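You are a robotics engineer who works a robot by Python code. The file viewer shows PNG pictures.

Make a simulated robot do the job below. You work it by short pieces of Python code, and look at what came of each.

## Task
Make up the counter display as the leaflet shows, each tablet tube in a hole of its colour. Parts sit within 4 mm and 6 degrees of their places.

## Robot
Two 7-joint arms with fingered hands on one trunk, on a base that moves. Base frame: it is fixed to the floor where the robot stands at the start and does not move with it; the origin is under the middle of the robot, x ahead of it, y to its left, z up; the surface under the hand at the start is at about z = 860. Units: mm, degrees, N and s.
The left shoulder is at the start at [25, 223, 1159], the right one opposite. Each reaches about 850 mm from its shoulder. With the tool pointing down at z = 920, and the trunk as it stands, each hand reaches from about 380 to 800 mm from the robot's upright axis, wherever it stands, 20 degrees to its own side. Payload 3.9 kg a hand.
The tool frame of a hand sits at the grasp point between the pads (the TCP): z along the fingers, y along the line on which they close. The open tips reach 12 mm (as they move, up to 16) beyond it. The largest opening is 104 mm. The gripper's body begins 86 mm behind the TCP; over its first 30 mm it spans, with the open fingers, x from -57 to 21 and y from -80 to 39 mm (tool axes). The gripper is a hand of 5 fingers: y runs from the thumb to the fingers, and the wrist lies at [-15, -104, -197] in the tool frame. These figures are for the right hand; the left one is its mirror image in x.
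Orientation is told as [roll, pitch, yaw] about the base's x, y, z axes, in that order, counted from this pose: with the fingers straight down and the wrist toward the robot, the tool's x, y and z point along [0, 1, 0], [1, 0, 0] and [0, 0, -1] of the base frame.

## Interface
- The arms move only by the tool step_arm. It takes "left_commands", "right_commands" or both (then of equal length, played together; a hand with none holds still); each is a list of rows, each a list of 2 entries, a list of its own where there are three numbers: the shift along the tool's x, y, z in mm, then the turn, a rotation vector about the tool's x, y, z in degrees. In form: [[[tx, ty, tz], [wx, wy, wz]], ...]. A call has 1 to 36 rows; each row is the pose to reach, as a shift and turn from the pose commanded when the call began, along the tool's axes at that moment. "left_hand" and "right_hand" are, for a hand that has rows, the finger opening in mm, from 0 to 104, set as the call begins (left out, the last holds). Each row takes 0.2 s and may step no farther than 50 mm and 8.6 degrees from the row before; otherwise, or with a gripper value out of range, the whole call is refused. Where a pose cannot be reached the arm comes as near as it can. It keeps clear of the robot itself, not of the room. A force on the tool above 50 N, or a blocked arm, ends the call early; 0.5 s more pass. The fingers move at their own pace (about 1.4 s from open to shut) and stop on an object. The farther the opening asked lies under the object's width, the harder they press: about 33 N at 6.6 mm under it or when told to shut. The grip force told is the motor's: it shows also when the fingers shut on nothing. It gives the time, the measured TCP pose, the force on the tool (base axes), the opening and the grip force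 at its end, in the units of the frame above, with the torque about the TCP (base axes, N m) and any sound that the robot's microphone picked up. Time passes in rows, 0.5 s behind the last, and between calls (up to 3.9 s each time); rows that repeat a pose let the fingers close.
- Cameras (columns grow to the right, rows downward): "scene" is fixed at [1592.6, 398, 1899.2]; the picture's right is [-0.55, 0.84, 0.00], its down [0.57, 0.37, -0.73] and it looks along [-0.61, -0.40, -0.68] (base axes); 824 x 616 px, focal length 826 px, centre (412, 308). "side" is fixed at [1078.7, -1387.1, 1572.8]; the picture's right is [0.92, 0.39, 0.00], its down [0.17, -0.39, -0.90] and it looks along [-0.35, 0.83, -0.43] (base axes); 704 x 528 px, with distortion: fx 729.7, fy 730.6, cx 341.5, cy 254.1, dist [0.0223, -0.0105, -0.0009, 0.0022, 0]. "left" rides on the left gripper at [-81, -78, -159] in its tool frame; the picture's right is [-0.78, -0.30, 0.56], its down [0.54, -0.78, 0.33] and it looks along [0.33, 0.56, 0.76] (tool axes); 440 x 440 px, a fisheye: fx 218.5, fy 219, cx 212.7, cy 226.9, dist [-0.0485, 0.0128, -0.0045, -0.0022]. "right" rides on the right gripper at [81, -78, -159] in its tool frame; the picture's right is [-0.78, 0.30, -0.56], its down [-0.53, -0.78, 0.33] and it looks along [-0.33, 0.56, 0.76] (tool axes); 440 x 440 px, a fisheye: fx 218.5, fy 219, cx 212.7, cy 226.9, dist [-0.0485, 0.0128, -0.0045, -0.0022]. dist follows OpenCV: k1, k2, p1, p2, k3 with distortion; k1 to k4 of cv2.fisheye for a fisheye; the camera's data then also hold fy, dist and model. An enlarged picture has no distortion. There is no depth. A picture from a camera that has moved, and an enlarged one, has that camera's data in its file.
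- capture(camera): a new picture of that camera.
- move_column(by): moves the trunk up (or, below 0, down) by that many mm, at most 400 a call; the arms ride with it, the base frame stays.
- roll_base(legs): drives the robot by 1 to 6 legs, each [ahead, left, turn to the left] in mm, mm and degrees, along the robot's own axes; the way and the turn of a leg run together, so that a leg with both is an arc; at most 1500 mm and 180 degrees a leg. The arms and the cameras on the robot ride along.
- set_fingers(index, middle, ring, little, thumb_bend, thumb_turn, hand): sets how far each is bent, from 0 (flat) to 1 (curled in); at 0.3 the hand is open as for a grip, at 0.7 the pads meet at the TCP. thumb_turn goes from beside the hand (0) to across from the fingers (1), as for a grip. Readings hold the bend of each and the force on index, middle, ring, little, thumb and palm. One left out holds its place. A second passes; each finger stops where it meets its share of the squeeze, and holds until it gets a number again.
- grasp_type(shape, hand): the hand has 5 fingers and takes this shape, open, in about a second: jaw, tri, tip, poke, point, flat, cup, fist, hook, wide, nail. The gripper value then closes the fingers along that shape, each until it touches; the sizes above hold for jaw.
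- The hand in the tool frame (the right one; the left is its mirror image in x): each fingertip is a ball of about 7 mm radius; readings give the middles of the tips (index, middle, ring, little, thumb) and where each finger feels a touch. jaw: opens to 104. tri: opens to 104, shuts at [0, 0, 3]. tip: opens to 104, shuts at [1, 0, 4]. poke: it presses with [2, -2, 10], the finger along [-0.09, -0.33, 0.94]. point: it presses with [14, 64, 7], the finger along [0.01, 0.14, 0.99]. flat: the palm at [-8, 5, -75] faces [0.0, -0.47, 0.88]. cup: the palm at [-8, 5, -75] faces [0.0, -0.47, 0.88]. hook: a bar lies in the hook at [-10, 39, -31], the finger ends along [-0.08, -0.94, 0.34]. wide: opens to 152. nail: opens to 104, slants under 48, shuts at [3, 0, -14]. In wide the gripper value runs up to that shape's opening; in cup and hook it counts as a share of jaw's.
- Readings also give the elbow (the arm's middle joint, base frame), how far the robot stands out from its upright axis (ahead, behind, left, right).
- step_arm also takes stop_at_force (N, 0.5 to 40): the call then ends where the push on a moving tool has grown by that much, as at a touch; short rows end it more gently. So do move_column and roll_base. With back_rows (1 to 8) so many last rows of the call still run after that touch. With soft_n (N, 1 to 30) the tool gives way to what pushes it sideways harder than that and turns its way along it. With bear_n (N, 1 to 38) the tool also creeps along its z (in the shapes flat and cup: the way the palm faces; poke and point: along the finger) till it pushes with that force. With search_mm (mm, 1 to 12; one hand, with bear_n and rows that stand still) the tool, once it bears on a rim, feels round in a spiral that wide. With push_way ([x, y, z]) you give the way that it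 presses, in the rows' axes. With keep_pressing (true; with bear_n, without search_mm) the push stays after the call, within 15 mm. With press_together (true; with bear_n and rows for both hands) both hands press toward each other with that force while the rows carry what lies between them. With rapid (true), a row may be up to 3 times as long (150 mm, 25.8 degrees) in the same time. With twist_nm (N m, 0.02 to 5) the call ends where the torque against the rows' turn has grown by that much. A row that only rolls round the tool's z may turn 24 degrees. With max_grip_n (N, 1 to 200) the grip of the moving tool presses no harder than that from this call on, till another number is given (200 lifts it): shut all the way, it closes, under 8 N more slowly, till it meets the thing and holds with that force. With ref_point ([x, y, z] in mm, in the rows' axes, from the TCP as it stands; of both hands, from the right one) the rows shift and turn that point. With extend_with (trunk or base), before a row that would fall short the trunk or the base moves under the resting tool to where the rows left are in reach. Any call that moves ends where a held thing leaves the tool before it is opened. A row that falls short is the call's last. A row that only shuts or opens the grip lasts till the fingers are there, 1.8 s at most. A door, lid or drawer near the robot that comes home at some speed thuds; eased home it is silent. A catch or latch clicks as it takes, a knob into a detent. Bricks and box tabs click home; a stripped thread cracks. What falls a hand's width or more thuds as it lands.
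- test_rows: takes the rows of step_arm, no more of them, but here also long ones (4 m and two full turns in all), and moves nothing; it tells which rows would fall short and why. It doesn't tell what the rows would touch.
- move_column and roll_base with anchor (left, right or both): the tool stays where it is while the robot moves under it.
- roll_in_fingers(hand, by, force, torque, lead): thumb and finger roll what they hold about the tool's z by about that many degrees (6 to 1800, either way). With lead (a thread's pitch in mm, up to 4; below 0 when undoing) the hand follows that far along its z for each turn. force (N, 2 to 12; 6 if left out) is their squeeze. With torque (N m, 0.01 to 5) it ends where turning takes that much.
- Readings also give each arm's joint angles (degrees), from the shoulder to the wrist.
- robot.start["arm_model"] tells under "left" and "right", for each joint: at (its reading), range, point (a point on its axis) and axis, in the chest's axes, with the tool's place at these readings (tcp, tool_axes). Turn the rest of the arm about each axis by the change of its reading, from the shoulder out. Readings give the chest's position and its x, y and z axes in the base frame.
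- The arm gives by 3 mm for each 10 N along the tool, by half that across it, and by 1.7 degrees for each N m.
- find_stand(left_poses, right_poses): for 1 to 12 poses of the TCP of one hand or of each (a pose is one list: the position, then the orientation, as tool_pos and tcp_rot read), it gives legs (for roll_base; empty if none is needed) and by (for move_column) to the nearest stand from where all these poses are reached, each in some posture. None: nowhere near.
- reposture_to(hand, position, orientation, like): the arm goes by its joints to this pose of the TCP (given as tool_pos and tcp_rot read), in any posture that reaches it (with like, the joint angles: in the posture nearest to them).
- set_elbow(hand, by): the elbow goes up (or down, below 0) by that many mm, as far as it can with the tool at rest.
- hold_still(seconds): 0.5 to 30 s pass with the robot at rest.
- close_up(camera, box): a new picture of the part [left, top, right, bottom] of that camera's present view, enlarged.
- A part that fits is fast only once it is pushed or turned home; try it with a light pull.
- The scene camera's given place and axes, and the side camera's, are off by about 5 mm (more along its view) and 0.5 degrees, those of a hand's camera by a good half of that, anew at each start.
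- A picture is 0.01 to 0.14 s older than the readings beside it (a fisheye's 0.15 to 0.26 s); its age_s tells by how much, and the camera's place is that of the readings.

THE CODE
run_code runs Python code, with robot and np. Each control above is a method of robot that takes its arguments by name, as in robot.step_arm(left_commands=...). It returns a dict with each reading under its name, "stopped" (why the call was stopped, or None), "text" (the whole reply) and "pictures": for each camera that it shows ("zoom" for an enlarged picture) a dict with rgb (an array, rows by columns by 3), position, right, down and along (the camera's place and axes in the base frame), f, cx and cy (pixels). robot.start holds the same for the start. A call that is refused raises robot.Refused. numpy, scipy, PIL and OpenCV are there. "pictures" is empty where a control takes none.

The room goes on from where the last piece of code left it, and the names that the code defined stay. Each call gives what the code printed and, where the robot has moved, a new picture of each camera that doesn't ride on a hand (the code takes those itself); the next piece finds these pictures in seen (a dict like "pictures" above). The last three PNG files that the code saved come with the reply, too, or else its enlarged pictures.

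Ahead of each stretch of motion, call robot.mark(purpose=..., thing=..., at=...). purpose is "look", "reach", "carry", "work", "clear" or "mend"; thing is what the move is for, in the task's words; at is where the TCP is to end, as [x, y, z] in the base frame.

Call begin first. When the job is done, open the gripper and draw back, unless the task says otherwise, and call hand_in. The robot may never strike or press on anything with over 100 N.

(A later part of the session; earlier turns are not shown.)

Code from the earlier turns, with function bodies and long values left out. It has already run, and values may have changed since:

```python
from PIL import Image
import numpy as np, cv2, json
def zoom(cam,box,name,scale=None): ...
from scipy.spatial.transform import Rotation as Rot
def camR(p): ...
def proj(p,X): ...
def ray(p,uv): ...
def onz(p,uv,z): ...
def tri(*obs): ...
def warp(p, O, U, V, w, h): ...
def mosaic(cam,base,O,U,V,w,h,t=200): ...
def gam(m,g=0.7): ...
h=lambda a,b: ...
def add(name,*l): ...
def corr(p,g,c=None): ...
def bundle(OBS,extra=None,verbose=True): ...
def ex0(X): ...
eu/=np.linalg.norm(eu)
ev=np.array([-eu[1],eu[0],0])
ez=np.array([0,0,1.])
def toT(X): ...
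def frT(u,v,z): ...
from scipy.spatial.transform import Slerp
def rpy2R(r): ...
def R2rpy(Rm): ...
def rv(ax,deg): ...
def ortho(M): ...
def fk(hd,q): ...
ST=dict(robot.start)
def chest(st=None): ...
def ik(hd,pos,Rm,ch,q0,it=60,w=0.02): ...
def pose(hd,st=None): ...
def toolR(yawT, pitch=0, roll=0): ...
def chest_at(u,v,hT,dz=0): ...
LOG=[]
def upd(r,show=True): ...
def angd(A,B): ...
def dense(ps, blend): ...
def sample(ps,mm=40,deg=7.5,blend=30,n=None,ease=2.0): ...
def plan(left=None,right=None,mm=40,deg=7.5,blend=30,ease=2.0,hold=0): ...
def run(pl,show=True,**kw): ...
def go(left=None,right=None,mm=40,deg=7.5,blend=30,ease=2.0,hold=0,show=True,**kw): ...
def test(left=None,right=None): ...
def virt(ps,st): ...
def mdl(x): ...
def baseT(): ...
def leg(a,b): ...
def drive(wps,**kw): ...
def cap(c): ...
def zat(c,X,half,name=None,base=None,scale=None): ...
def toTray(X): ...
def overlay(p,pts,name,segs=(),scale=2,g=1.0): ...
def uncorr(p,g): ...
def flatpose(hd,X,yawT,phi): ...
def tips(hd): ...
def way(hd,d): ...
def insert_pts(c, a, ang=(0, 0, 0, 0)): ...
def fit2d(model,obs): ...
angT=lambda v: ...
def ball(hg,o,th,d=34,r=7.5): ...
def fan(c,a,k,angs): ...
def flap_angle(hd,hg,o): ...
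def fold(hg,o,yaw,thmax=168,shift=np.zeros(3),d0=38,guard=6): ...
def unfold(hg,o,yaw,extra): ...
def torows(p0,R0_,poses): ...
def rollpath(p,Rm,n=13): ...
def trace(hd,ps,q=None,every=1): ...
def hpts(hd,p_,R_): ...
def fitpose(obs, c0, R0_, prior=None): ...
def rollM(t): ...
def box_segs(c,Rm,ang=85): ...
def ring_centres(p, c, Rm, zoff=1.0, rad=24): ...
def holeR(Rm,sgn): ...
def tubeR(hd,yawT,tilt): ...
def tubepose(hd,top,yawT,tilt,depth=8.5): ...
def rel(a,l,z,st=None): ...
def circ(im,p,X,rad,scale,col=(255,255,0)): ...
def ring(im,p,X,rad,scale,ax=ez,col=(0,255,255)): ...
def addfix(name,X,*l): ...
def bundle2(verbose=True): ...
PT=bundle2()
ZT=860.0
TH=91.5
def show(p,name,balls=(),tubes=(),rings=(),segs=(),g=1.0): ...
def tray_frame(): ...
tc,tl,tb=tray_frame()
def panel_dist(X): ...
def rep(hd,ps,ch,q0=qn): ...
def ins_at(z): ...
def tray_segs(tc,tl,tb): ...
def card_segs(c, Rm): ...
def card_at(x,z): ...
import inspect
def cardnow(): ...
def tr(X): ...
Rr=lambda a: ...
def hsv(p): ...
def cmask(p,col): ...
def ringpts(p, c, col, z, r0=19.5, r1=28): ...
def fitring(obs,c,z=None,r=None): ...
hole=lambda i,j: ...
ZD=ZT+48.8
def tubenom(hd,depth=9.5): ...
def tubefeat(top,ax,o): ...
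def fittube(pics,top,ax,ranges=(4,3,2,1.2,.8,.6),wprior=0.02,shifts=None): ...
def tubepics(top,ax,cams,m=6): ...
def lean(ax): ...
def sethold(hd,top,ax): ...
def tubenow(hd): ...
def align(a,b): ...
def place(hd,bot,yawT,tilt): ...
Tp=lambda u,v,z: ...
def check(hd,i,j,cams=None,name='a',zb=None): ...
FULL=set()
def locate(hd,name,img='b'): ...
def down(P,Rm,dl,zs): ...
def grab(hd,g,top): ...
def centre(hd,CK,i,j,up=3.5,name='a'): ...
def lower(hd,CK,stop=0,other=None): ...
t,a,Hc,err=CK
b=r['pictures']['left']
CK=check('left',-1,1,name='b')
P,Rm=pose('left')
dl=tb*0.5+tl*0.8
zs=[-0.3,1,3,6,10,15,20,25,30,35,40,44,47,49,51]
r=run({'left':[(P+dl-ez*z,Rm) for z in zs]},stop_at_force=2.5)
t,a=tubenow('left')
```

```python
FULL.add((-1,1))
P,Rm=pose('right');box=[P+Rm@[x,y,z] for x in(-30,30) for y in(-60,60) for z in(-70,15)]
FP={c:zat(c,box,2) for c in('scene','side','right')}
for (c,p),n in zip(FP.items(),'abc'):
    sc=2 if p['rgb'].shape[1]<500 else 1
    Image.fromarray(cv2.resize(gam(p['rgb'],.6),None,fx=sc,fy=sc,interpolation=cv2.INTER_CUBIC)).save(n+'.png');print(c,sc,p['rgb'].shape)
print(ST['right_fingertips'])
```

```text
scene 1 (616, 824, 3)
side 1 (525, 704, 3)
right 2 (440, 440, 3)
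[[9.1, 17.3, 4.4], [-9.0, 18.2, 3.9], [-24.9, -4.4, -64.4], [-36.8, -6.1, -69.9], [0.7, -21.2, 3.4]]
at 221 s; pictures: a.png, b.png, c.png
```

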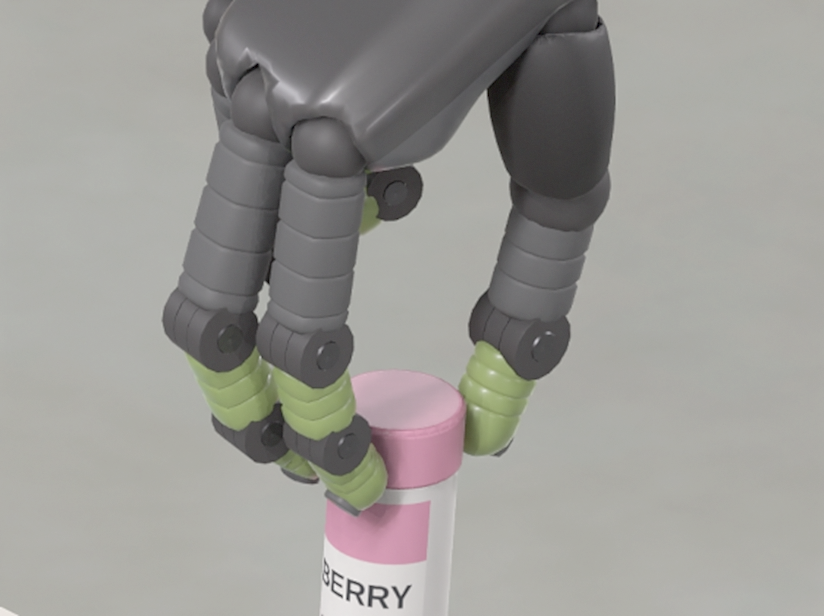

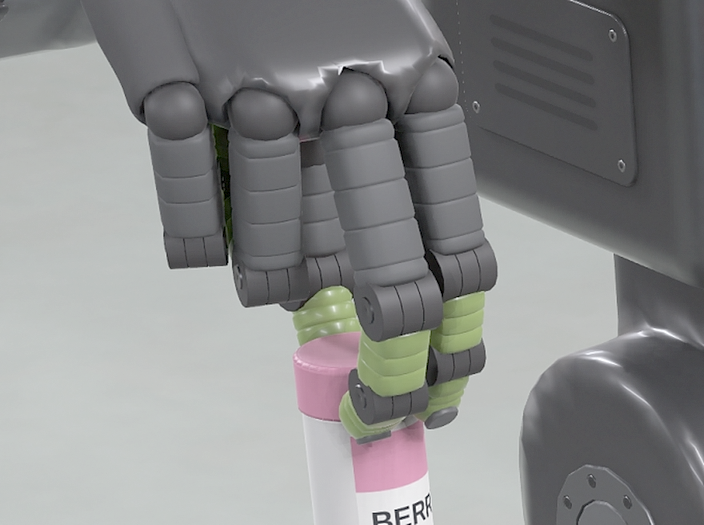

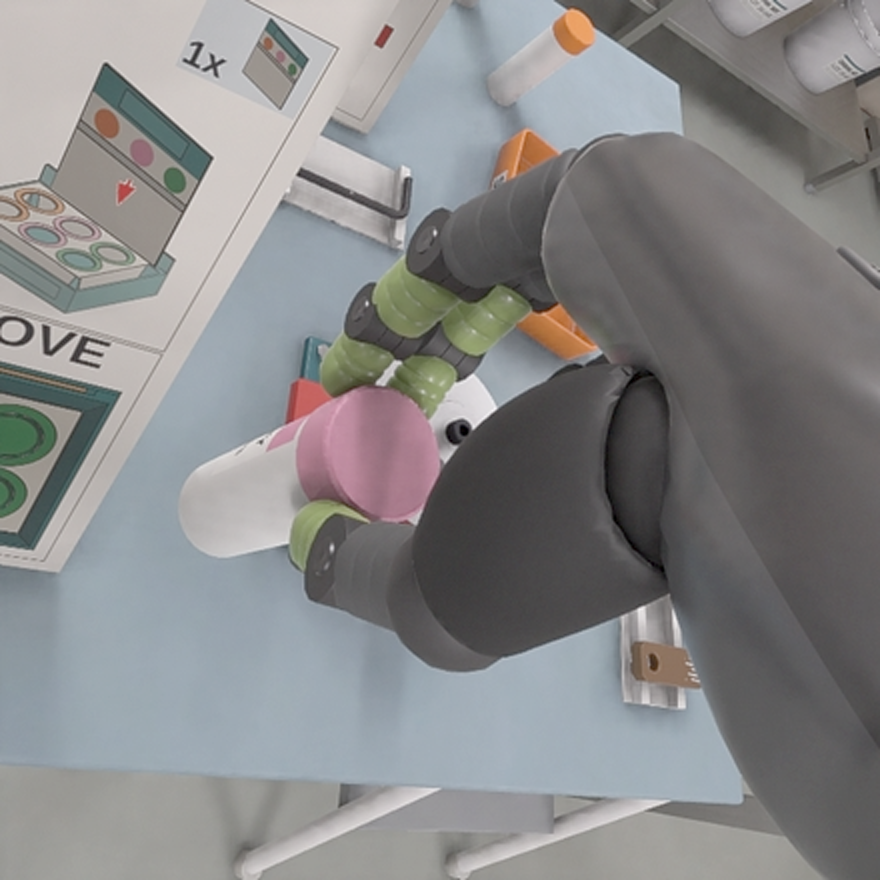

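```python
P,Rm=pose('right');tl_=lambda X:np.round(Rm.T@(X-P),1)
for nm,a,b in[('idx DIP screw',(346,445),h(355,312)),('idx PIP screw',(327,355),h(425,242)),('thumb IP screw',(543,346),h(322,558))]:
    X,e=tri((FP['scene'],a),(FP['right'],b));print(nm,tl_(X),e)
for nm,a,b in[('idx MCP',(325,147),(432,88)),('mid MCP',(268,110),(354,100)),('idx DIP mid',(320,440),(458,362)),('mid DIP mid',(248,432),(392,400)),('mid PIP mid',(205,328),(400,308))]:
    X,e=tri((FP['scene'],a),(FP['side'],b));print(nm,tl_(X),e)
X,e=tri((FP['scene'],(560,195)),(FP['right'],h(455,600)));print('thumb MCP',tl_(X),e)
print(tl_(tubenow('right')[0]))
```

```text
idx DIP screw [18.  25.2 -7.9] [1.2, 1.2]
idx PIP screw [ 19.5  32.6 -32.5] [0.6, 0.6]
thumb IP screw [  9.5 -30.9 -15.1] [0.6, 0.6]
idx MCP [ 12.4  31.6 -77.8] [0.4, 0.4]
mid MCP [ -8.6  33.8 -78.5] [0.0, 0.0]
idx DIP mid [12.2 29.9 -7.1] [1.3, 1.3]
mid DIP mid [-8.3 36.3 -2.3] [0.2, 0.2]
mid PIP mid [ -8.7  48.2 -30. ] [0.5, 0.5]
thumb MCP [  1.3 -37.5 -46.9] [0.1, 0.1]
[-2.6  1.1 -3.1]
at 221 s; pictures: none, as the robot has not moved
```

```python
def handpts(hd,op=0):
    f=np.array([0,op,0.]);C=[((9,17.5,4.4),(10.5,28.5,-8),7.5,1,.8),((10.5,28.5,-8),(11,36,-32),8.3,.8,.55),((11,36,-32),(12,32,-78),9.5,.55,0),
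      ((-9,18.2,3.9),(-9,34,-4),7.5,1,.8),((-9,34,-4),(-9,44,-30),8.3,.8,.55),((-9,44,-30),(-9,34,-78),9.5,.55,0),
      ((-29,44,-37),(-28,32,-78),9.5,0,0),((-29,44,-37),(-27,18,-42),8.3,0,0),((-27,18,-42),(-25,-4,-65),7.5,0,0),((-47,40,-48),(-47,28,-82),9,0,0),((-47,40,-48),(-41,15,-50),8,0,0),
      ((.7,-21.2,3.4),(.5,-32,-15),8.3,-1,-.8),((.5,-32,-15),(1,-38,-47),10,-.8,-.5),((1,-38,-47),(8,-45,-100),16,-.5,0),
      ((-38,15,-95),(-25,-60,-160),22,0,0),((0,15,-95),(-10,-60,-160),24,0,0),((-15,-60,-160),(-15,-104,-197),42,0,0),((81,-78,-159),(20,-90,-180),28,0,0)]
    Pp=[];Rr=[];Id=[]
    for k,(a,b,r_,wa,wb) in enumerate(C):
        for s in np.linspace(0,1,7): Pp.append((np.array(a)+f*wa)*(1-s)+(np.array(b)+f*wb)*s);Rr.append(r_);Id.append(k)
    Pp=np.array(Pp)
    if hd=='left': Pp[:,0]*=-1
    return Pp,np.array(Rr),np.array(Id)
def dcyl(X,c,ztop,r_=15.5):
    dr=np.linalg.norm(X[:,:2]-c[:2],axis=1)-r_;dz=X[:,2]-ztop
    return np.where((dr<0)&(dz<0),np.maximum(dr,dz),np.hypot(np.maximum(dr,0),np.maximum(dz,0)))
def dcard(X):
    d=X-tc;return np.sqrt(np.maximum(abs(d@tb-63)-1.5,0)**2+np.maximum(abs(d@tl)-76.5,0)**2+np.maximum(d[:,2]-172,0)**2)
def dpanel(X,a,b,v0,v1):
    t=np.array([toT(x) for x in X]);a=np.array(a,float);b=np.array(b,float);q=t[:,[0,2]];s=np.clip((q-a)@(b-a)/((b-a)@(b-a)),0,1)
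    return np.hypot(np.linalg.norm(q-a-s[:,None]*(b-a),axis=1),np.maximum(0,np.maximum(t[:,1]-v1,v0-t[:,1])))
d1=lambda X:dpanel(X,(-572,870),(-428,1128),-768,-353);d2=lambda X:dpanel(X,(-212,862),(-67,1130),-899,-480)
def clear(hd,ps,full,op=0):
    Pp,Rr,Id=handpts(hd,op);X=ps[0]+Pp@ps[1].T
    dt=min([(dcyl(X,hole(*k),ZT+93.5)-Rr).min() for k in full]+[99]);return dt,(dcard(X)-Rr).min()
def scan(hd,ij,full,tilts,yaws,depth=9):
    for ti in tilts:
        s=''
        for y in yaws:
            for up in range(0,22):
                ps=tubepose(hd,hole(*ij)+ez*(93.5+up),y,ti,depth);dt,dc=clear(hd,ps,full,3.5)
                if dt>1.5: break
            s+=' y%d:up%d,card%d'%(y,up,dc)
        print(hd[0],ij,'tilt',ti,s)
back=[(1,1),(-1,1)]
scan('left',(0,1),back,(25,33,40),range(-140,-79,10))
back+=[(0,1)]
print();scan('right',(0,-1),back,(0,),range(-40,101,10))
print();scan('left',(1,-1),back+[(0,-1)],(0,15,25),range(-150,31,15))
print();scan('right',(-1,-1),back+[(0,-1),(1,-1)],(0,15,25),range(-45,121,15))
```

```text
l (0, 1) tilt 25  y-140:up0,card13 y-130:up1,card18 y-120:up7,card23 y-110:up9,card24 y-100:up9,card16 y-90:up10,card9 y-80:up13,card3
l (0, 1) tilt 33  y-140:up0,card14 y-130:up4,card20 y-120:up7,card23 y-110:up9,card27 y-100:up10,card25 y-90:up11,card18 y-80:up15,card12
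l (0, 1) tilt 40  y-140:up2,card15 y-130:up6,card20 y-120:up9,card23 y-110:up10,card27 y-100:up11,card29 y-90:up13,card26 y-80:up16,card20

r (0, -1) tilt 0  y-40:up10,card43 y-30:up13,card41 y-20:up12,card39 y-10:up12,card35 y0:up14,card34 y10:up15,card30 y20:up15,card25 y30:up13,card21 y40:up5,card19 y50:up0,card19 y60:up0,card21 y70:up0,card25 y80:up0,card30 y90:up0,card32 y100:up0,card36

l (1, -1) tilt 0  y-150:up0,card40 y-135:up4,card46 y-120:up12,card44 y-105:up13,card38 y-90:up11,card31 y-75:up8,card23 y-60:up5,card19 y-45:up10,card20 y-30:up15,card24 y-15:up15,card32 y0:up12,card35 y15:up13,card40 y30:up11,card43
l (1, -1) tilt 15  y-150:up0,card49 y-135:up0,card60 y-120:up9,card65 y-105:up11,card57 y-90:up9,card46 y-75:up11,card37 y-60:up10,card32 y-45:up4,card30 y-30:up12,card31 y-15:up13,card34 y0:up12,card35 y15:up15,card37 y30:up14,card35
l (1, -1) tilt 25  y-150:up0,card55 y-135:up0,card64 y-120:up7,card71 y-105:up9,card68 y-90:up10,card57 y-75:up13,card48 y-60:up13,card41 y-45:up6,card37 y-30:up10,card36 y-15:up11,card35 y0:up14,card34 y15:up17,card35 y30:up16,card28

r (-1, -1) tilt 0  y-45:up8,card44 y-30:up13,card41 y-15:up12,card37 y0:up14,card34 y15:up15,card28 y30:up13,card21 y45:up1,card19 y60:up7,card21 y75:up8,card27 y90:up12,card36 y105:up13,card42 y120:up10,card47
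r (-1, -1) tilt 15  y-45:up12,card35 y-30:up15,card37 y-15:up14,card35 y0:up12,card35 y15:up13,card32 y30:up10,card30 y45:up8,card30 y60:up11,card35 y75:up10,card42 y90:up10,card52 y105:up10,card62 y120:up6,card65
r (-1, -1) tilt 25  y-45:up14,card26 y-30:up17,card32 y-15:up16,card34 y0:up11,card35 y15:up11,card36 y30:up8,card36 y45:up12,card39 y60:up14,card45 y75:up12,card53 y90:up9,card63 y105:up9,card73 y120:up1,card68
at 221 s; pictures: none, as the robot has not moved
```

```python
def armclear(hd,ps,ch=None,q=None,tube=False,op=0,pr=True):
    ch=ch or chest();q=np.array(ST[hd+'_joint angles'] if q is None else q);Pp,Rr,Id=handpts(hd,op);out=[]
    for p,Rm in ps:
        q,e,a,pts=ik(hd,p,Rm,ch,q,it=25,w=0.0)
        X=np.vstack([p+Pp@Rm.T,np.linspace(pts[3],pts[5],9)]);r_=np.r_[Rr,[50]*9]
        if tube: X=np.vstack([X,np.linspace(p,p-ez*75,5)]);r_=np.r_[r_,[16]*5]
        out.append([(f(X)-r_).min() for f in(dcard,d1,d2)]+[e,a])
    out=np.array(out)
    if pr: print('  min card/stand1/stand2',out[:,:3].min(0).round(0),'at',out[:,:3].argmin(0),'of',len(ps),'ik err',out[:,3:].max(0).round(0),'q',q.round(0))
    return out
PL,RL=pose('left')
for ti,y in((25,-80),(30,-80),(33,-90),(35,-80),(40,-80),(40,-90),(40,-100)):
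    gP=tubepose('left',PT['P1'],y,ti,9.5)
    W=[(PL+ez*115-tb*5,RL),(Tp(-250,-300,1085),gP[1]),(gP[0]+ez*60,gP[1]),gP]
    a={'left_commands':torows(PL,RL,W)};t=robot.test_rows(**a)['text'];print(ti,y,t.split('\n')[0][:200])
    armclear('left',plan(left=W,mm=25)['left'],op=17)
```

```text
25 -80 left hand would fall short: row 3, 4 (row 3: the arm is stretched; short by 8.0 mm and 0.0 degrees; the last pose is in reach with the trunk moved by -50.0 mm; with extend_with the robot looks for a p
  min card/stand1/stand2 [22. 68. 44.] at [ 0 20 18] of 21 ik err [20.  3.] q [ 89. -14. -60.   3.  87. -51. -80.]
30 -80 every row is in reach
  min card/stand1/stand2 [22. 72. 43.] at [ 0 13 18] of 21 ik err [0. 0.] q [ 83.  -4. -62.  24.  75. -49. -66.]
33 -90 every row is in reach
  min card/stand1/stand2 [22. 86. 44.] at [ 0  7 19] of 21 ik err [0. 0.] q [ 83.  -4. -58.  22.  82. -51. -83.]
35 -80 every row is in reach
  min card/stand1/stand2 [22. 64. 42.] at [ 0 13 18] of 21 ik err [0. 0.] q [ 80.   0. -64.  36.  69. -46. -58.]
40 -80 every row is in reach
  min card/stand1/stand2 [19. 59. 42.] at [20 13 18] of 21 ik err [0. 0.] q [ 78.   3. -66.  44.  62. -43. -52.]
40 -90 every row is in reach
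  min card/stand1/stand2 [17. 84. 43.] at [20  7 19] of 21 ik err [0. 0.] q [ 78.   3. -61.  39.  75. -45. -74.]
40 -100 every row is in reach
  min card/stand1/stand2 [21. 87. 47.] at [20  7 20] of 21 ik err [0. 0.] q [ 80.  -0. -56.  28.  86. -51. -97.]
at 221 s; pictures: scene, side
```

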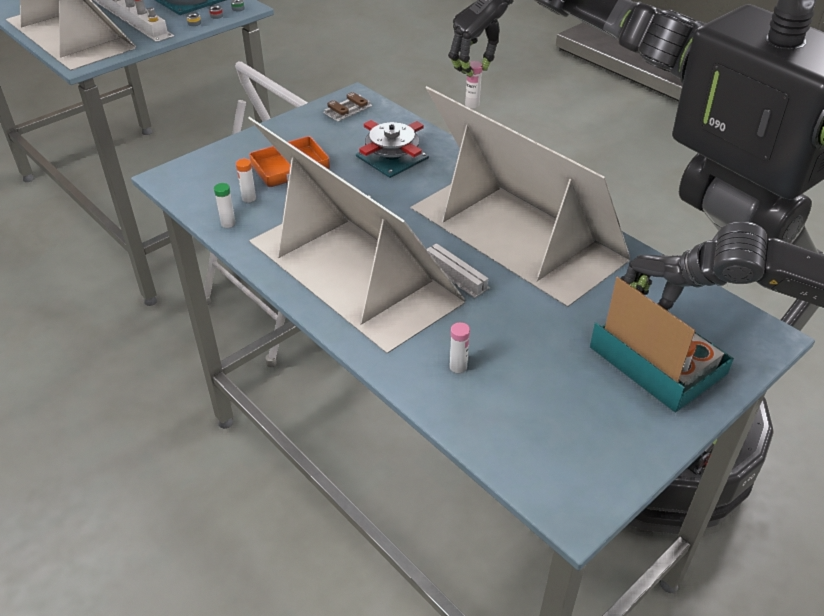

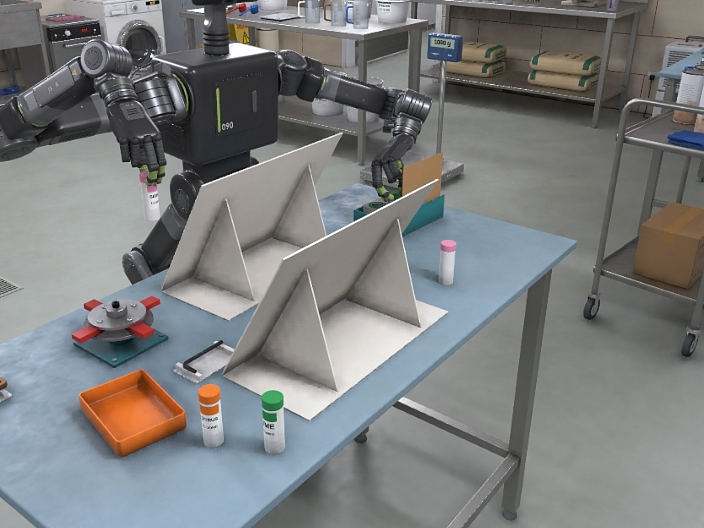

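```python
PL,RL=pose('left')
gP=tubepose('left',PT['P1'],-82,34,11)
print('place options')
for y in(-130,-135,-140):
    ps=tubepose('left',hole(0,1)+ez*93.5,y,34,11);t=robot.test_rows(left_commands=torows(PL,RL,[(ps[0]+ez*55,ps[1]),ps]))['text'];print(y,t.split('\n')[0][:150],clear('left',ps,[(1,1),(-1,1)],3.5));armclear('left',[ps]*3)
W=[(PL+ez*60-tb*3,RL),(PL+ez*130-tb*3,Slerp([0,1],Rot.from_matrix([RL,gP[1]]))(.25).as_matrix()),(Tp(-250,-305,1085),gP[1]),(gP[0]+ez*70-eu*8,gP[1]),(gP[0]+ez*34,gP[1])]
pl_=[(PL,RL)]*2+plan(left=W,mm=36,blend=35)['left']
o=armclear('left',pl_,op=17);print(o[:,0].round(0))
t=test(left=W+[gP])
if 'every row is in reach' in t and o[:,:3].min()>15:
    robot.mark(purpose='reach',thing='pink tablet tube',at=gP[0].round(1).tolist())
    r=run({'left':pl_},left_hand=56)
    X=locate('left','P1','a')
    print(np.array([[(f(np.array([x]))[0]) for f in(dcard,)] for x in[np.array(ST['left_elbow'])]]))
    zat('scene',[tc+tb*63+tl*y+ez*z for y in(-150,90) for z in (0,300)],10,'b')
```

```text
place options
-130 every row is in reach (np.float64(-3.2152902227336684), np.float64(20.10915165104959))
  min card/stand1/stand2 [ 22. 174. 352.] at [0 0 0] of 3 ik err [0. 0.] q [  58.   54.  -50.   97.  111.  -74. -104.]
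-135 every row is in reach (np.float64(-0.9429158237466915), np.float64(17.773890726213388))
  min card/stand1/stand2 [ 20. 174. 354.] at [0 0 0] of 3 ik err [0. 0.] q [  59.   52.  -50.   94.  113.  -79. -109.]
-140 every row is in reach (np.float64(1.5584060872301269), np.float64(14.917850893903356))
  min card/stand1/stand2 [ 17. 175. 355.] at [0 0 0] of 3 ik err [0. 0.] q [  61.   50.  -50.   91.  114.  -83. -114.]
  min card/stand1/stand2 [21. 69. 42.] at [ 0 12 16] of 17 ik err [0. 0.] q [ 84.  -0. -62.  34.  72. -50. -62.]
[ 21.  21.  22.  27.  28.  38.  38.  39.  52.  73.  92. 103.  88.  81.
  77.  62.  56.]
every row is in reach
left fingertips at the last pose, as now bent (base frame): [[740.0, -74.0, 936.0], [753.0, -73.0, 945.0], [731.0, -50.0, 1013.0], [738.0, -50.0, 1023.0], [749.0, -34.0, 940.0]]
t=226.5 stopped=None
 l T[-133.1 -373.6  976.2] rot[ 33.9  -0.1 -96.3] F[ 0.3 -0.7  0. ] w=55.7 g=0.0 q=[83, 0, -60, 36, 70, -51, -61]
 r T[-559.7 -770.7 1113.3] rot[ -0.3   0.4 -29.5] F[ 0.2 -0.4 -0.3] w=23.7 g=7.1 q=[118, 97, -81, 123, 84, -91, 34] 
 
P1 fit [-132.6 -373.1  951.6] [ 0.3 -0. ] [71] 0.05 -> on known height [-132.5 -373.1  951.5] was [-132.5 -373.8  951.5]
[[191.1]]
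at 227 s; pictures: scene, side, a.png, b.png
```

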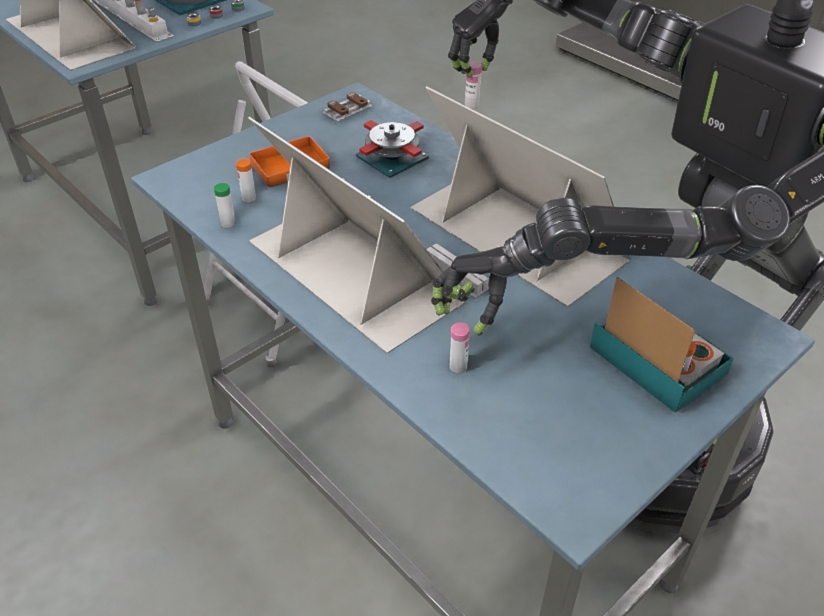

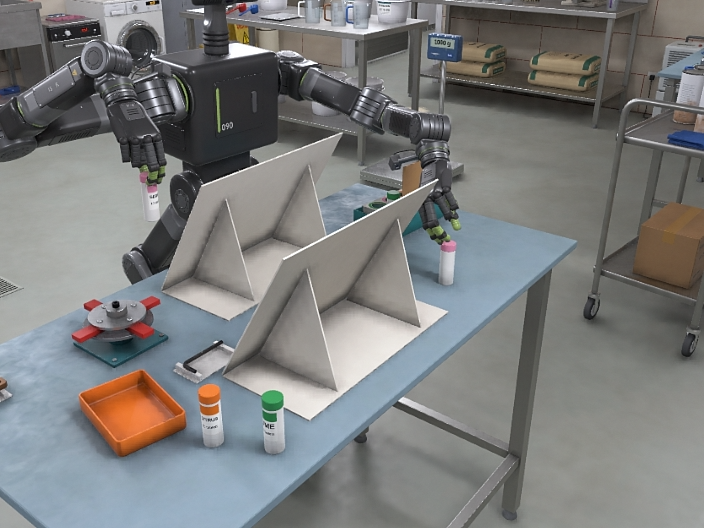

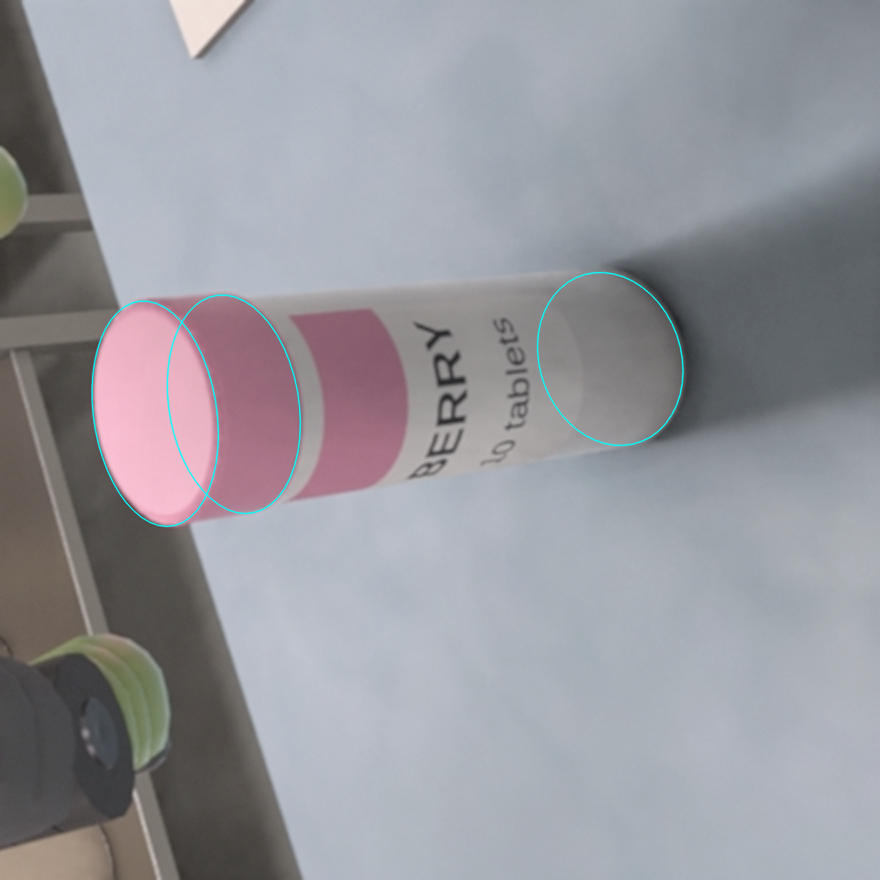

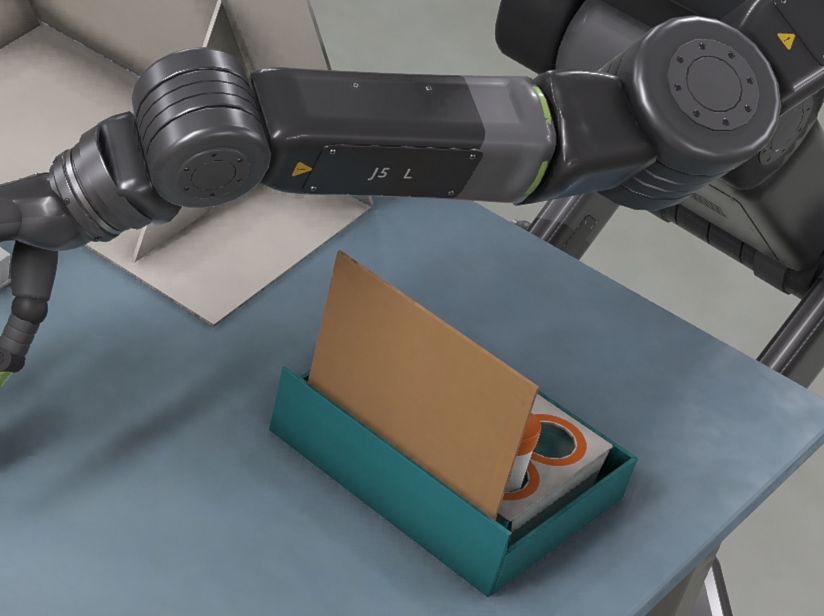

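```python
src=inspect.getsource(fittube).replace("[int(o[-1].sum()) for o in obs],","[int((abs(s.fun[:-5])<.22).sum())],")
exec(src)
def fitbest(pics,top,ax,wprior=.1):
    p=pics[0];best=None;rt,dn=np.array(p['right']),np.array(p['down'])
    for d in([0,0],[2.5,0],[-2.5,0],[0,2.5],[0,-2.5]):
        o=fittube(pics,top+rt*d[0]+dn*d[1],ax,ranges=(3,2,1.2,.8,.5),wprior=wprior)
        if best is None or o[2][0]>best[2][0]: best=o
    return best
def check(hd,i,j,name='a'):
    top,ax=tubenow(hd);b=cap(hd)
    pt=zat(hd,[top+ax*a+d*24 for a in(5,-105) for d in(eu,-eu,ev,-ev)],4,base=b)
    t,a,n_,e_=fitbest([pt],top,ax);offs=[]
    for ii in(1,0,-1):
        for jj in(1,-1):
            if (ii,jj) in FULL or abs(ii-i)>1: continue
            c=hole(ii,jj)+ez*48.8
            try: p=zat(hd,[c+tb*x+tl*y for x in(-28,28) for y in(-28,28)],3,base=b)
            except Exception: continue
            uv=ringpts(p,c,ii,ZD,18.5,29.5)
            if len(uv)>18:
                X,rr,e=fitring([(p,uv)],c,z=ZD,r=23.3);print('  hole',ii,jj,len(uv),(tr(X)-tr(c))[:2],round(e,2))
                if e<.25: offs.append((X-c,len(uv)*(3 if (ii,jj)==(i,j) else 1)))
    off=np.average([o for o,_ in offs],axis=0,weights=[w for _,w in offs]) if offs else np.zeros(3)
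    Hc=hole(i,j)+ez*48.8+off;bot=t-a*TH;err=bot-Hc
    print('tube fit',n_,e_,'moved in hand',np.round([(bot-(top-ax*TH))@d for d in(tb,tl,ez)],1),'lean',lean(a),'| bottom - hole (back,left,up)',np.round([err@tb,err@tl,err@ez],2))
    show(pt,name,tubes=[(t,a)],rings=[(Hc,16.1),(Hc,23.3)],g=.65)
    return t,a,Hc,err
def refit(hd,name=None):
    top,ax=tubenow(hd);pt=zat(hd,[top+ax*a+d*24 for a in(5,-105) for d in(eu,-eu,ev,-ev)],4)
    t,a,n_,e_=fitbest([pt],top,ax);print('refit',n_,e_);sethold(hd,t,a)
    if name: show(pt,name,tubes=[(t,a)],g=.65)
gP=tubepose('left',X,-82,34,11)
r=grab('left',gP,X)
if 21.5<ST['left_width']<28:
    P,Rm=pose('left');L1=place('left',hole(0,1)+ez*56,-138,34);sl=Slerp([0,1],Rot.from_matrix([Rm,L1[1]]))
    W=[(P+ez*70,Rm),(Tp(-190,-335,1135),sl(.1).as_matrix()),(Tp(-310,-215,1155),sl(.55).as_matrix()),(L1[0]+ez*140-tb*22,sl(.9).as_matrix()),(L1[0]+ez*50-tb*4,L1[1]),L1]
    pl_=plan(left=W,mm=34,blend=35,ease=2.5)['left'];o=armclear('left',pl_,tube=True);print(o[:,0].round(0))
    if 'every row is in reach' in test(left=W) and o[:,:3].min()>12:
        robot.mark(purpose='carry',thing='pink tablet tube',at=L1[0].round(1).tolist())
        r=run({'left':pl_})
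        CK=check('left',0,1)
```

```text
at [-136.1 -373.4  944.4] want [-134.5 -373.4  943.4]
t=229.6 stopped=None
 l T[-134.2 -374.   944.2] rot[ 34.1  -0.3 -96.2] F[ 0.2 -0.8  0.2] w=25.6 g=7.2 q=[80, 0, -60, 35, 69, -48, -62]
 r T[-559.6 -770.7 1113.3] rot[ -0.3   0.4 -29.5] F[-0.5 -0.9  0. ] w=23.7 g=7.1 q=[118, 97, -81, 123, 84, -91, 34] 
 
[2.9, 3.3, 0.0, 0.1, 6.2, 0.0] [[-9.0, 18.9, 3.9], [9.7, 17.2, 4.3], [25.6, -5.8, -63.5], [36.4, -6.8, -68.3], [-0.2, -22.4, 2.5]]
held left [ 5.6 -0.6 -5.1] [ 0.6  0.  -0.8] lean [0. 0.]
  min card/stand1/stand2 [18. 96. 52.] at [19  3  0] of 20 ik err [0. 0.] q [  60.   47.  -39.   92.  111.  -90. -104.]
[ 38.  60.  85.  98. 116. 139. 154. 125.  95.  68.  47.  33.  27.  36.
  46.  41.  35.  21.  19.  18.]
every row is in reach
left fingertips at the last pose, as now bent (base frame): [[547.0, 215.0, 993.0], [556.0, 202.0, 1003.0], [566.0, 235.0, 1067.0], [569.0, 230.0, 1078.0], [587.0, 227.0, 998.0]]
t=234.8 stopped=None
 l T[-376.3 -153.7 1000.9] rot[  33.8   -0.4 -152.8] F[ 0.1 -0.3  0.3] w=25.5 g=7.2 q=[62, 48, -41, 92, 112, -90, -105]
 r T[-560.8 -771.3 1114.8] rot[ -0.3   0.4 -29.5] F[ 0.3  0.  -1. ] w=25.2 g=4.8 q=[118, 97, -81, 123, 84, -91, 34] 
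 
  hole 1 -1 72 [1.4 0.3] 0.06
  hole 0 1 31 [1.3 0.2] 0.09
  hole 0 -1 72 [1.4 0.3] 0.07
  hole -1 -1 72 [1.3 0.2] 0.11
tube fit [73] 0.08 moved in hand [0.4 1.3 1.8] lean [0.4 1.4] | bottom - hole (back,left,up) [-0.5  1.8  9.7]
at 235 s; pictures: scene, side, a.png
```

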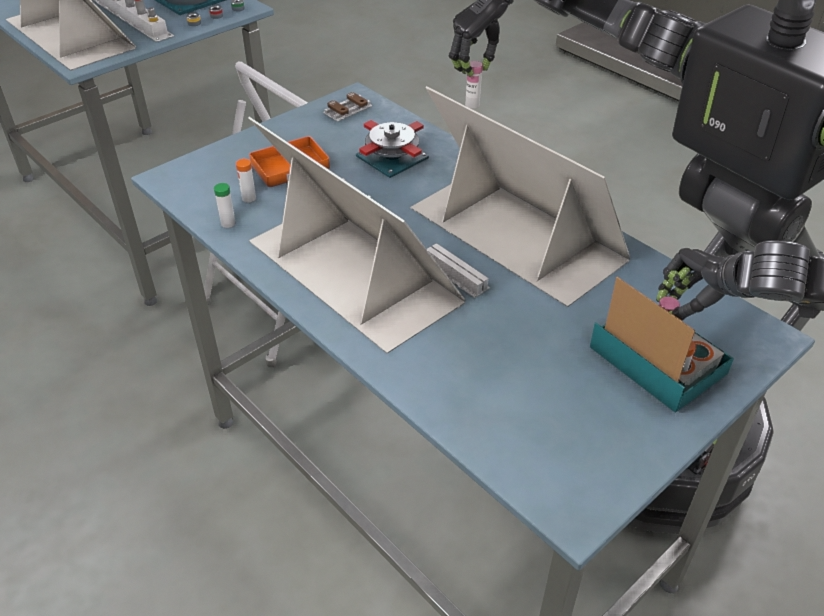

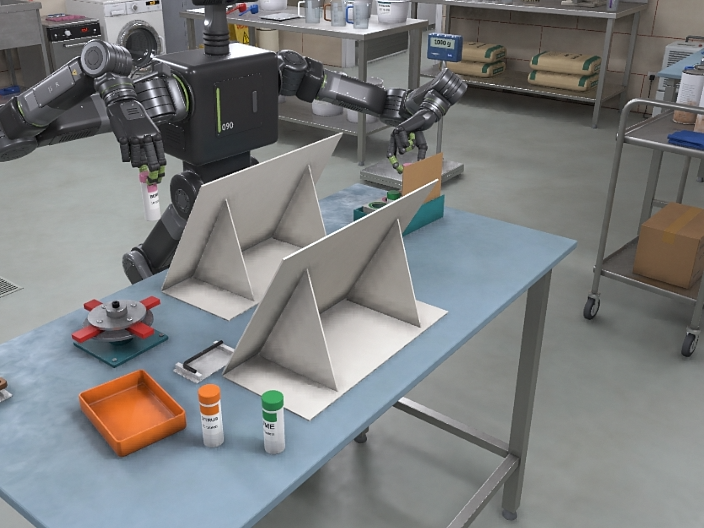

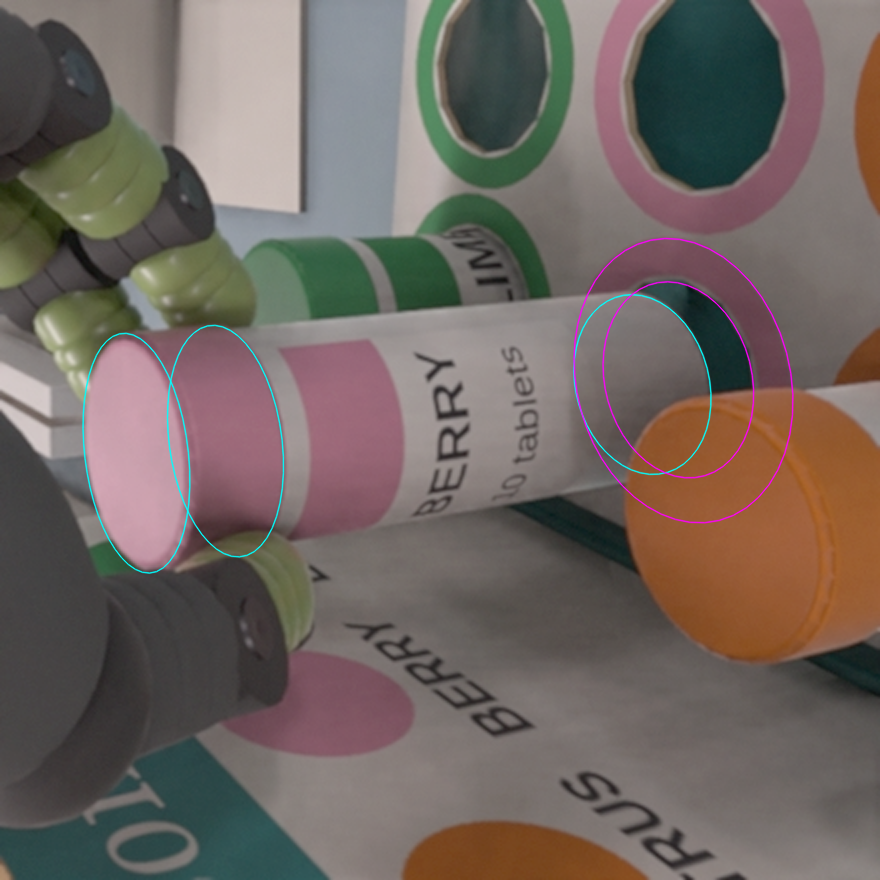

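```python
def hidden(X,o):
    # behind the card, seen from o
    s=(63-(o-tc)@tb)/((X-o)@tb);Y=o+(X-o)*s[:,None];d=Y-tc
    return (s>0)&(s<1)&(abs(d@tl)<79)&(d[:,2]<175)
src=inspect.getsource(fittube) if False else src
src2=src.replace("ok&=(j>0)&(j<40)&(gm>3.5)","ok&=(j>0)&(j<40)&(gm>3.5)&~hidden(X,o)");exec(src2)
def check2(hd,CK,i,j,cams=('scene',),names='bc'):
    t,a,Hc,err=CK;off=Hc-(hole(i,j)+ez*48.8);top,ax=tubenow(hd)
    pt=dict(zat(hd,[top+ax*z+d*24 for z in(5,-105) for d in(eu,-eu,ev,-ev)],4));pt['position']=pt['position']-off
    ps=tubepics(t-off,a,cams,2)
    t2,a2,n_,e_=fittube([pt]+ps,t-off,a,ranges=(2.5,2,1.2,.8,.6),wprior=.02);e2=t2-a2*TH-(Hc-off)
    print('joint fit',n_,e_,'lean',lean(a2),'bottom - hole',np.round([e2@tb,e2@tl,e2@ez],2))
    for p,n in zip(ps,names): show(p,n,tubes=[(t2,a2)],rings=[(hole(i,j)+ez*48.8,23.3)],g=.7)
    return t2+off,a2,Hc,e2
CK2=check2('left',CK,0,1,('scene','side'))
print(ST['right_finger forces'],ST['right_fingertips'],ST['right_bend'])
refit('right','a')
```

```text
joint fit [88] 0.11 lean [0.5 1.2] bottom - hole [-0.4  1.4  9.3]
[2.6, 2.9, 0.1, 0.1, 4.5, 0.0] [[8.9, 16.4, 4.1], [-7.3, 19.6, 4.2], [-24.2, -5.6, -63.6], [-36.8, -6.1, -69.9], [-0.4, -22.0, 2.9]] [0.63, 0.61, 1.0, 1.0, 0.59, 1.0]
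refit [66] 0.06
held right [-2.8 -0.9 -3.2] [-0. -0. -1.] lean [-1.   0.1]
at 235 s; pictures: b.png, c.png, a.png
```

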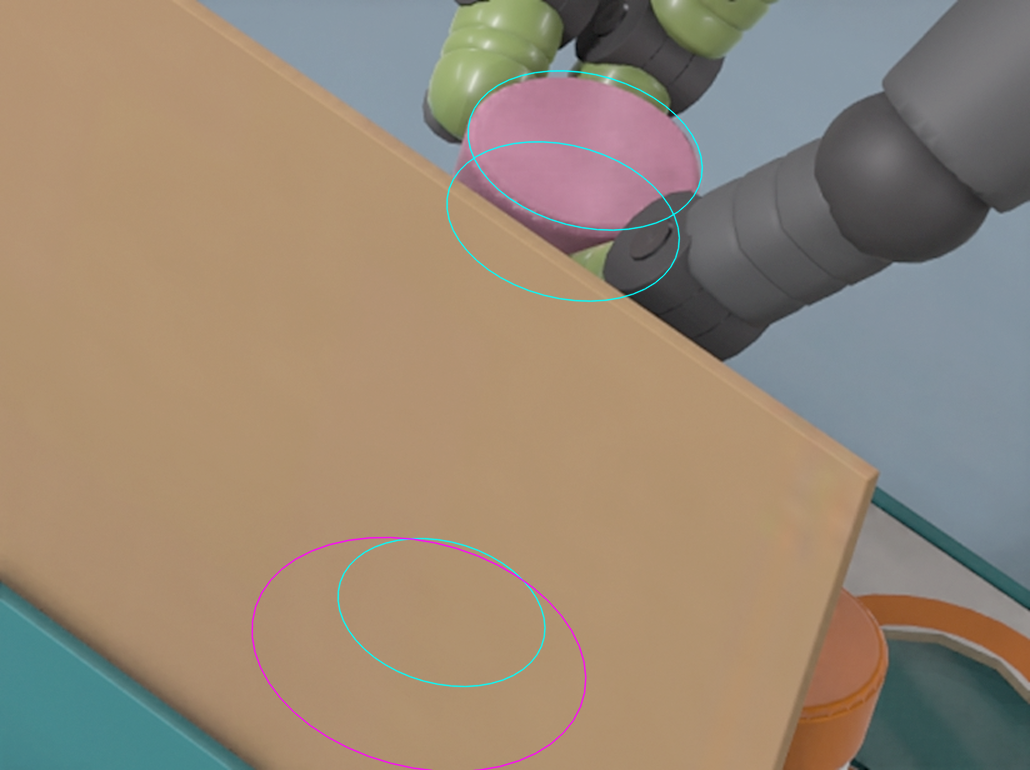

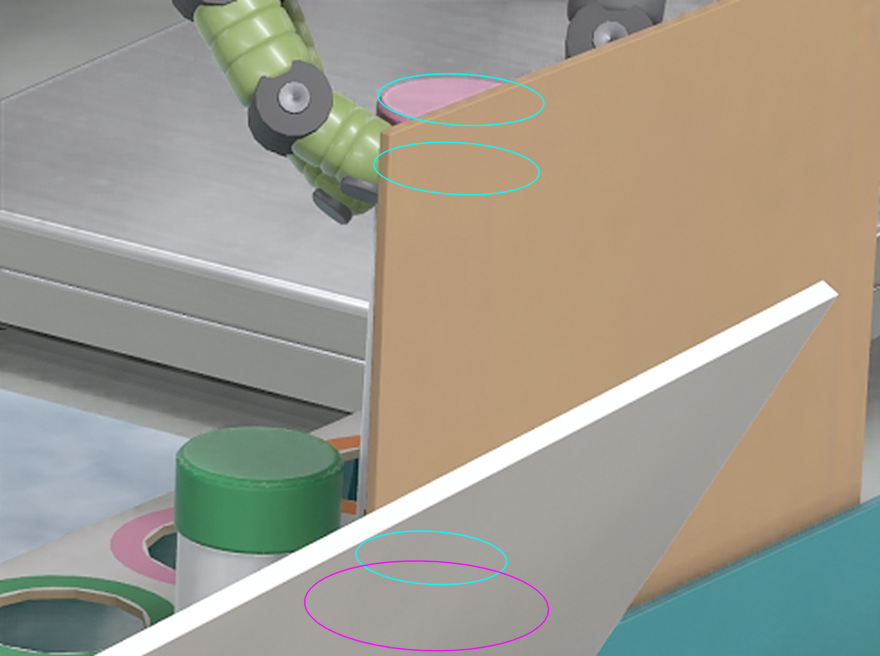

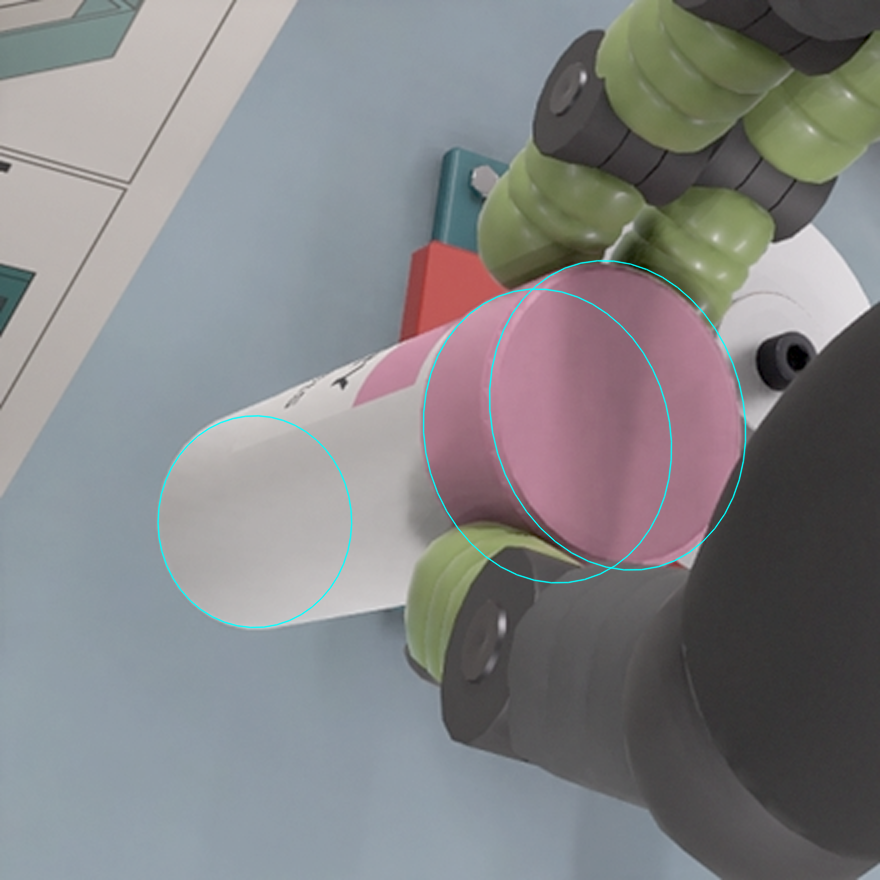

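```python
P,Rm=pose('left');dl=tb*0.4-tl*1.0;u=8.7
for up in range(0,14):
    ps=(P+dl-ez*(u+46.6-up),Rm);c0=clear('left',ps,FULL,0);c1=clear('left',ps,FULL,3);print(up,np.round(c0,1),np.round(c1,1))
    if c1[0]>1.2: break
D=u+46.6-up+(2.5 if up==0 else 0)
zs=[2,5,7.5,10,13,17]+list(np.arange(22,D-3,5))+[D-1.5,D]
robot.mark(purpose='carry',thing='pink tablet tube',at=ps[0].round(1).tolist())
r=run({'left':[(P+dl-ez*z,Rm) for z in zs]},stop_at_force=2.5)
print(len(zs),'went down',(P-pose('left')[0])[2],'of',D)
show(zat('left',[hole(0,1)+ez*z+d*45 for z in(40,100) for d in(eu,-eu,ev,-ev)],8),'a',g=.65)
zat('side',[hole(0,1)+ez*z+d*45 for z in(40,130) for d in(eu,-eu,ev,-ev)],4,'b')
```

```text
0 [ 2.1 16.8] [ 1.9 15.1]
t=238.4 stopped=stopped in row 15 (left hand): the force on the tool changed by as much as was asked; the commanded pose now lies on the row's line, as far along as the tool got
 l T[-377.3 -153.9  945.8] rot[  33.8   -0.4 -152.8] F[ 0.3  0.  -0.7] w=25.5 g=7.1 q=[56, 48, -43, 92, 110, -86, -110]
 r T[-560.9 -771.4 1114.7] rot[ -0.3   0.4 -29.5] F[-0.8 -0.4  0.2] w=22.9 g=4.3 q=[118, 97, -81, 123, 84, -91, 34] 
 
15 went down 55.10000000000002 of 57.8
at 238 s; pictures: scene, side, a.png, b.png
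```

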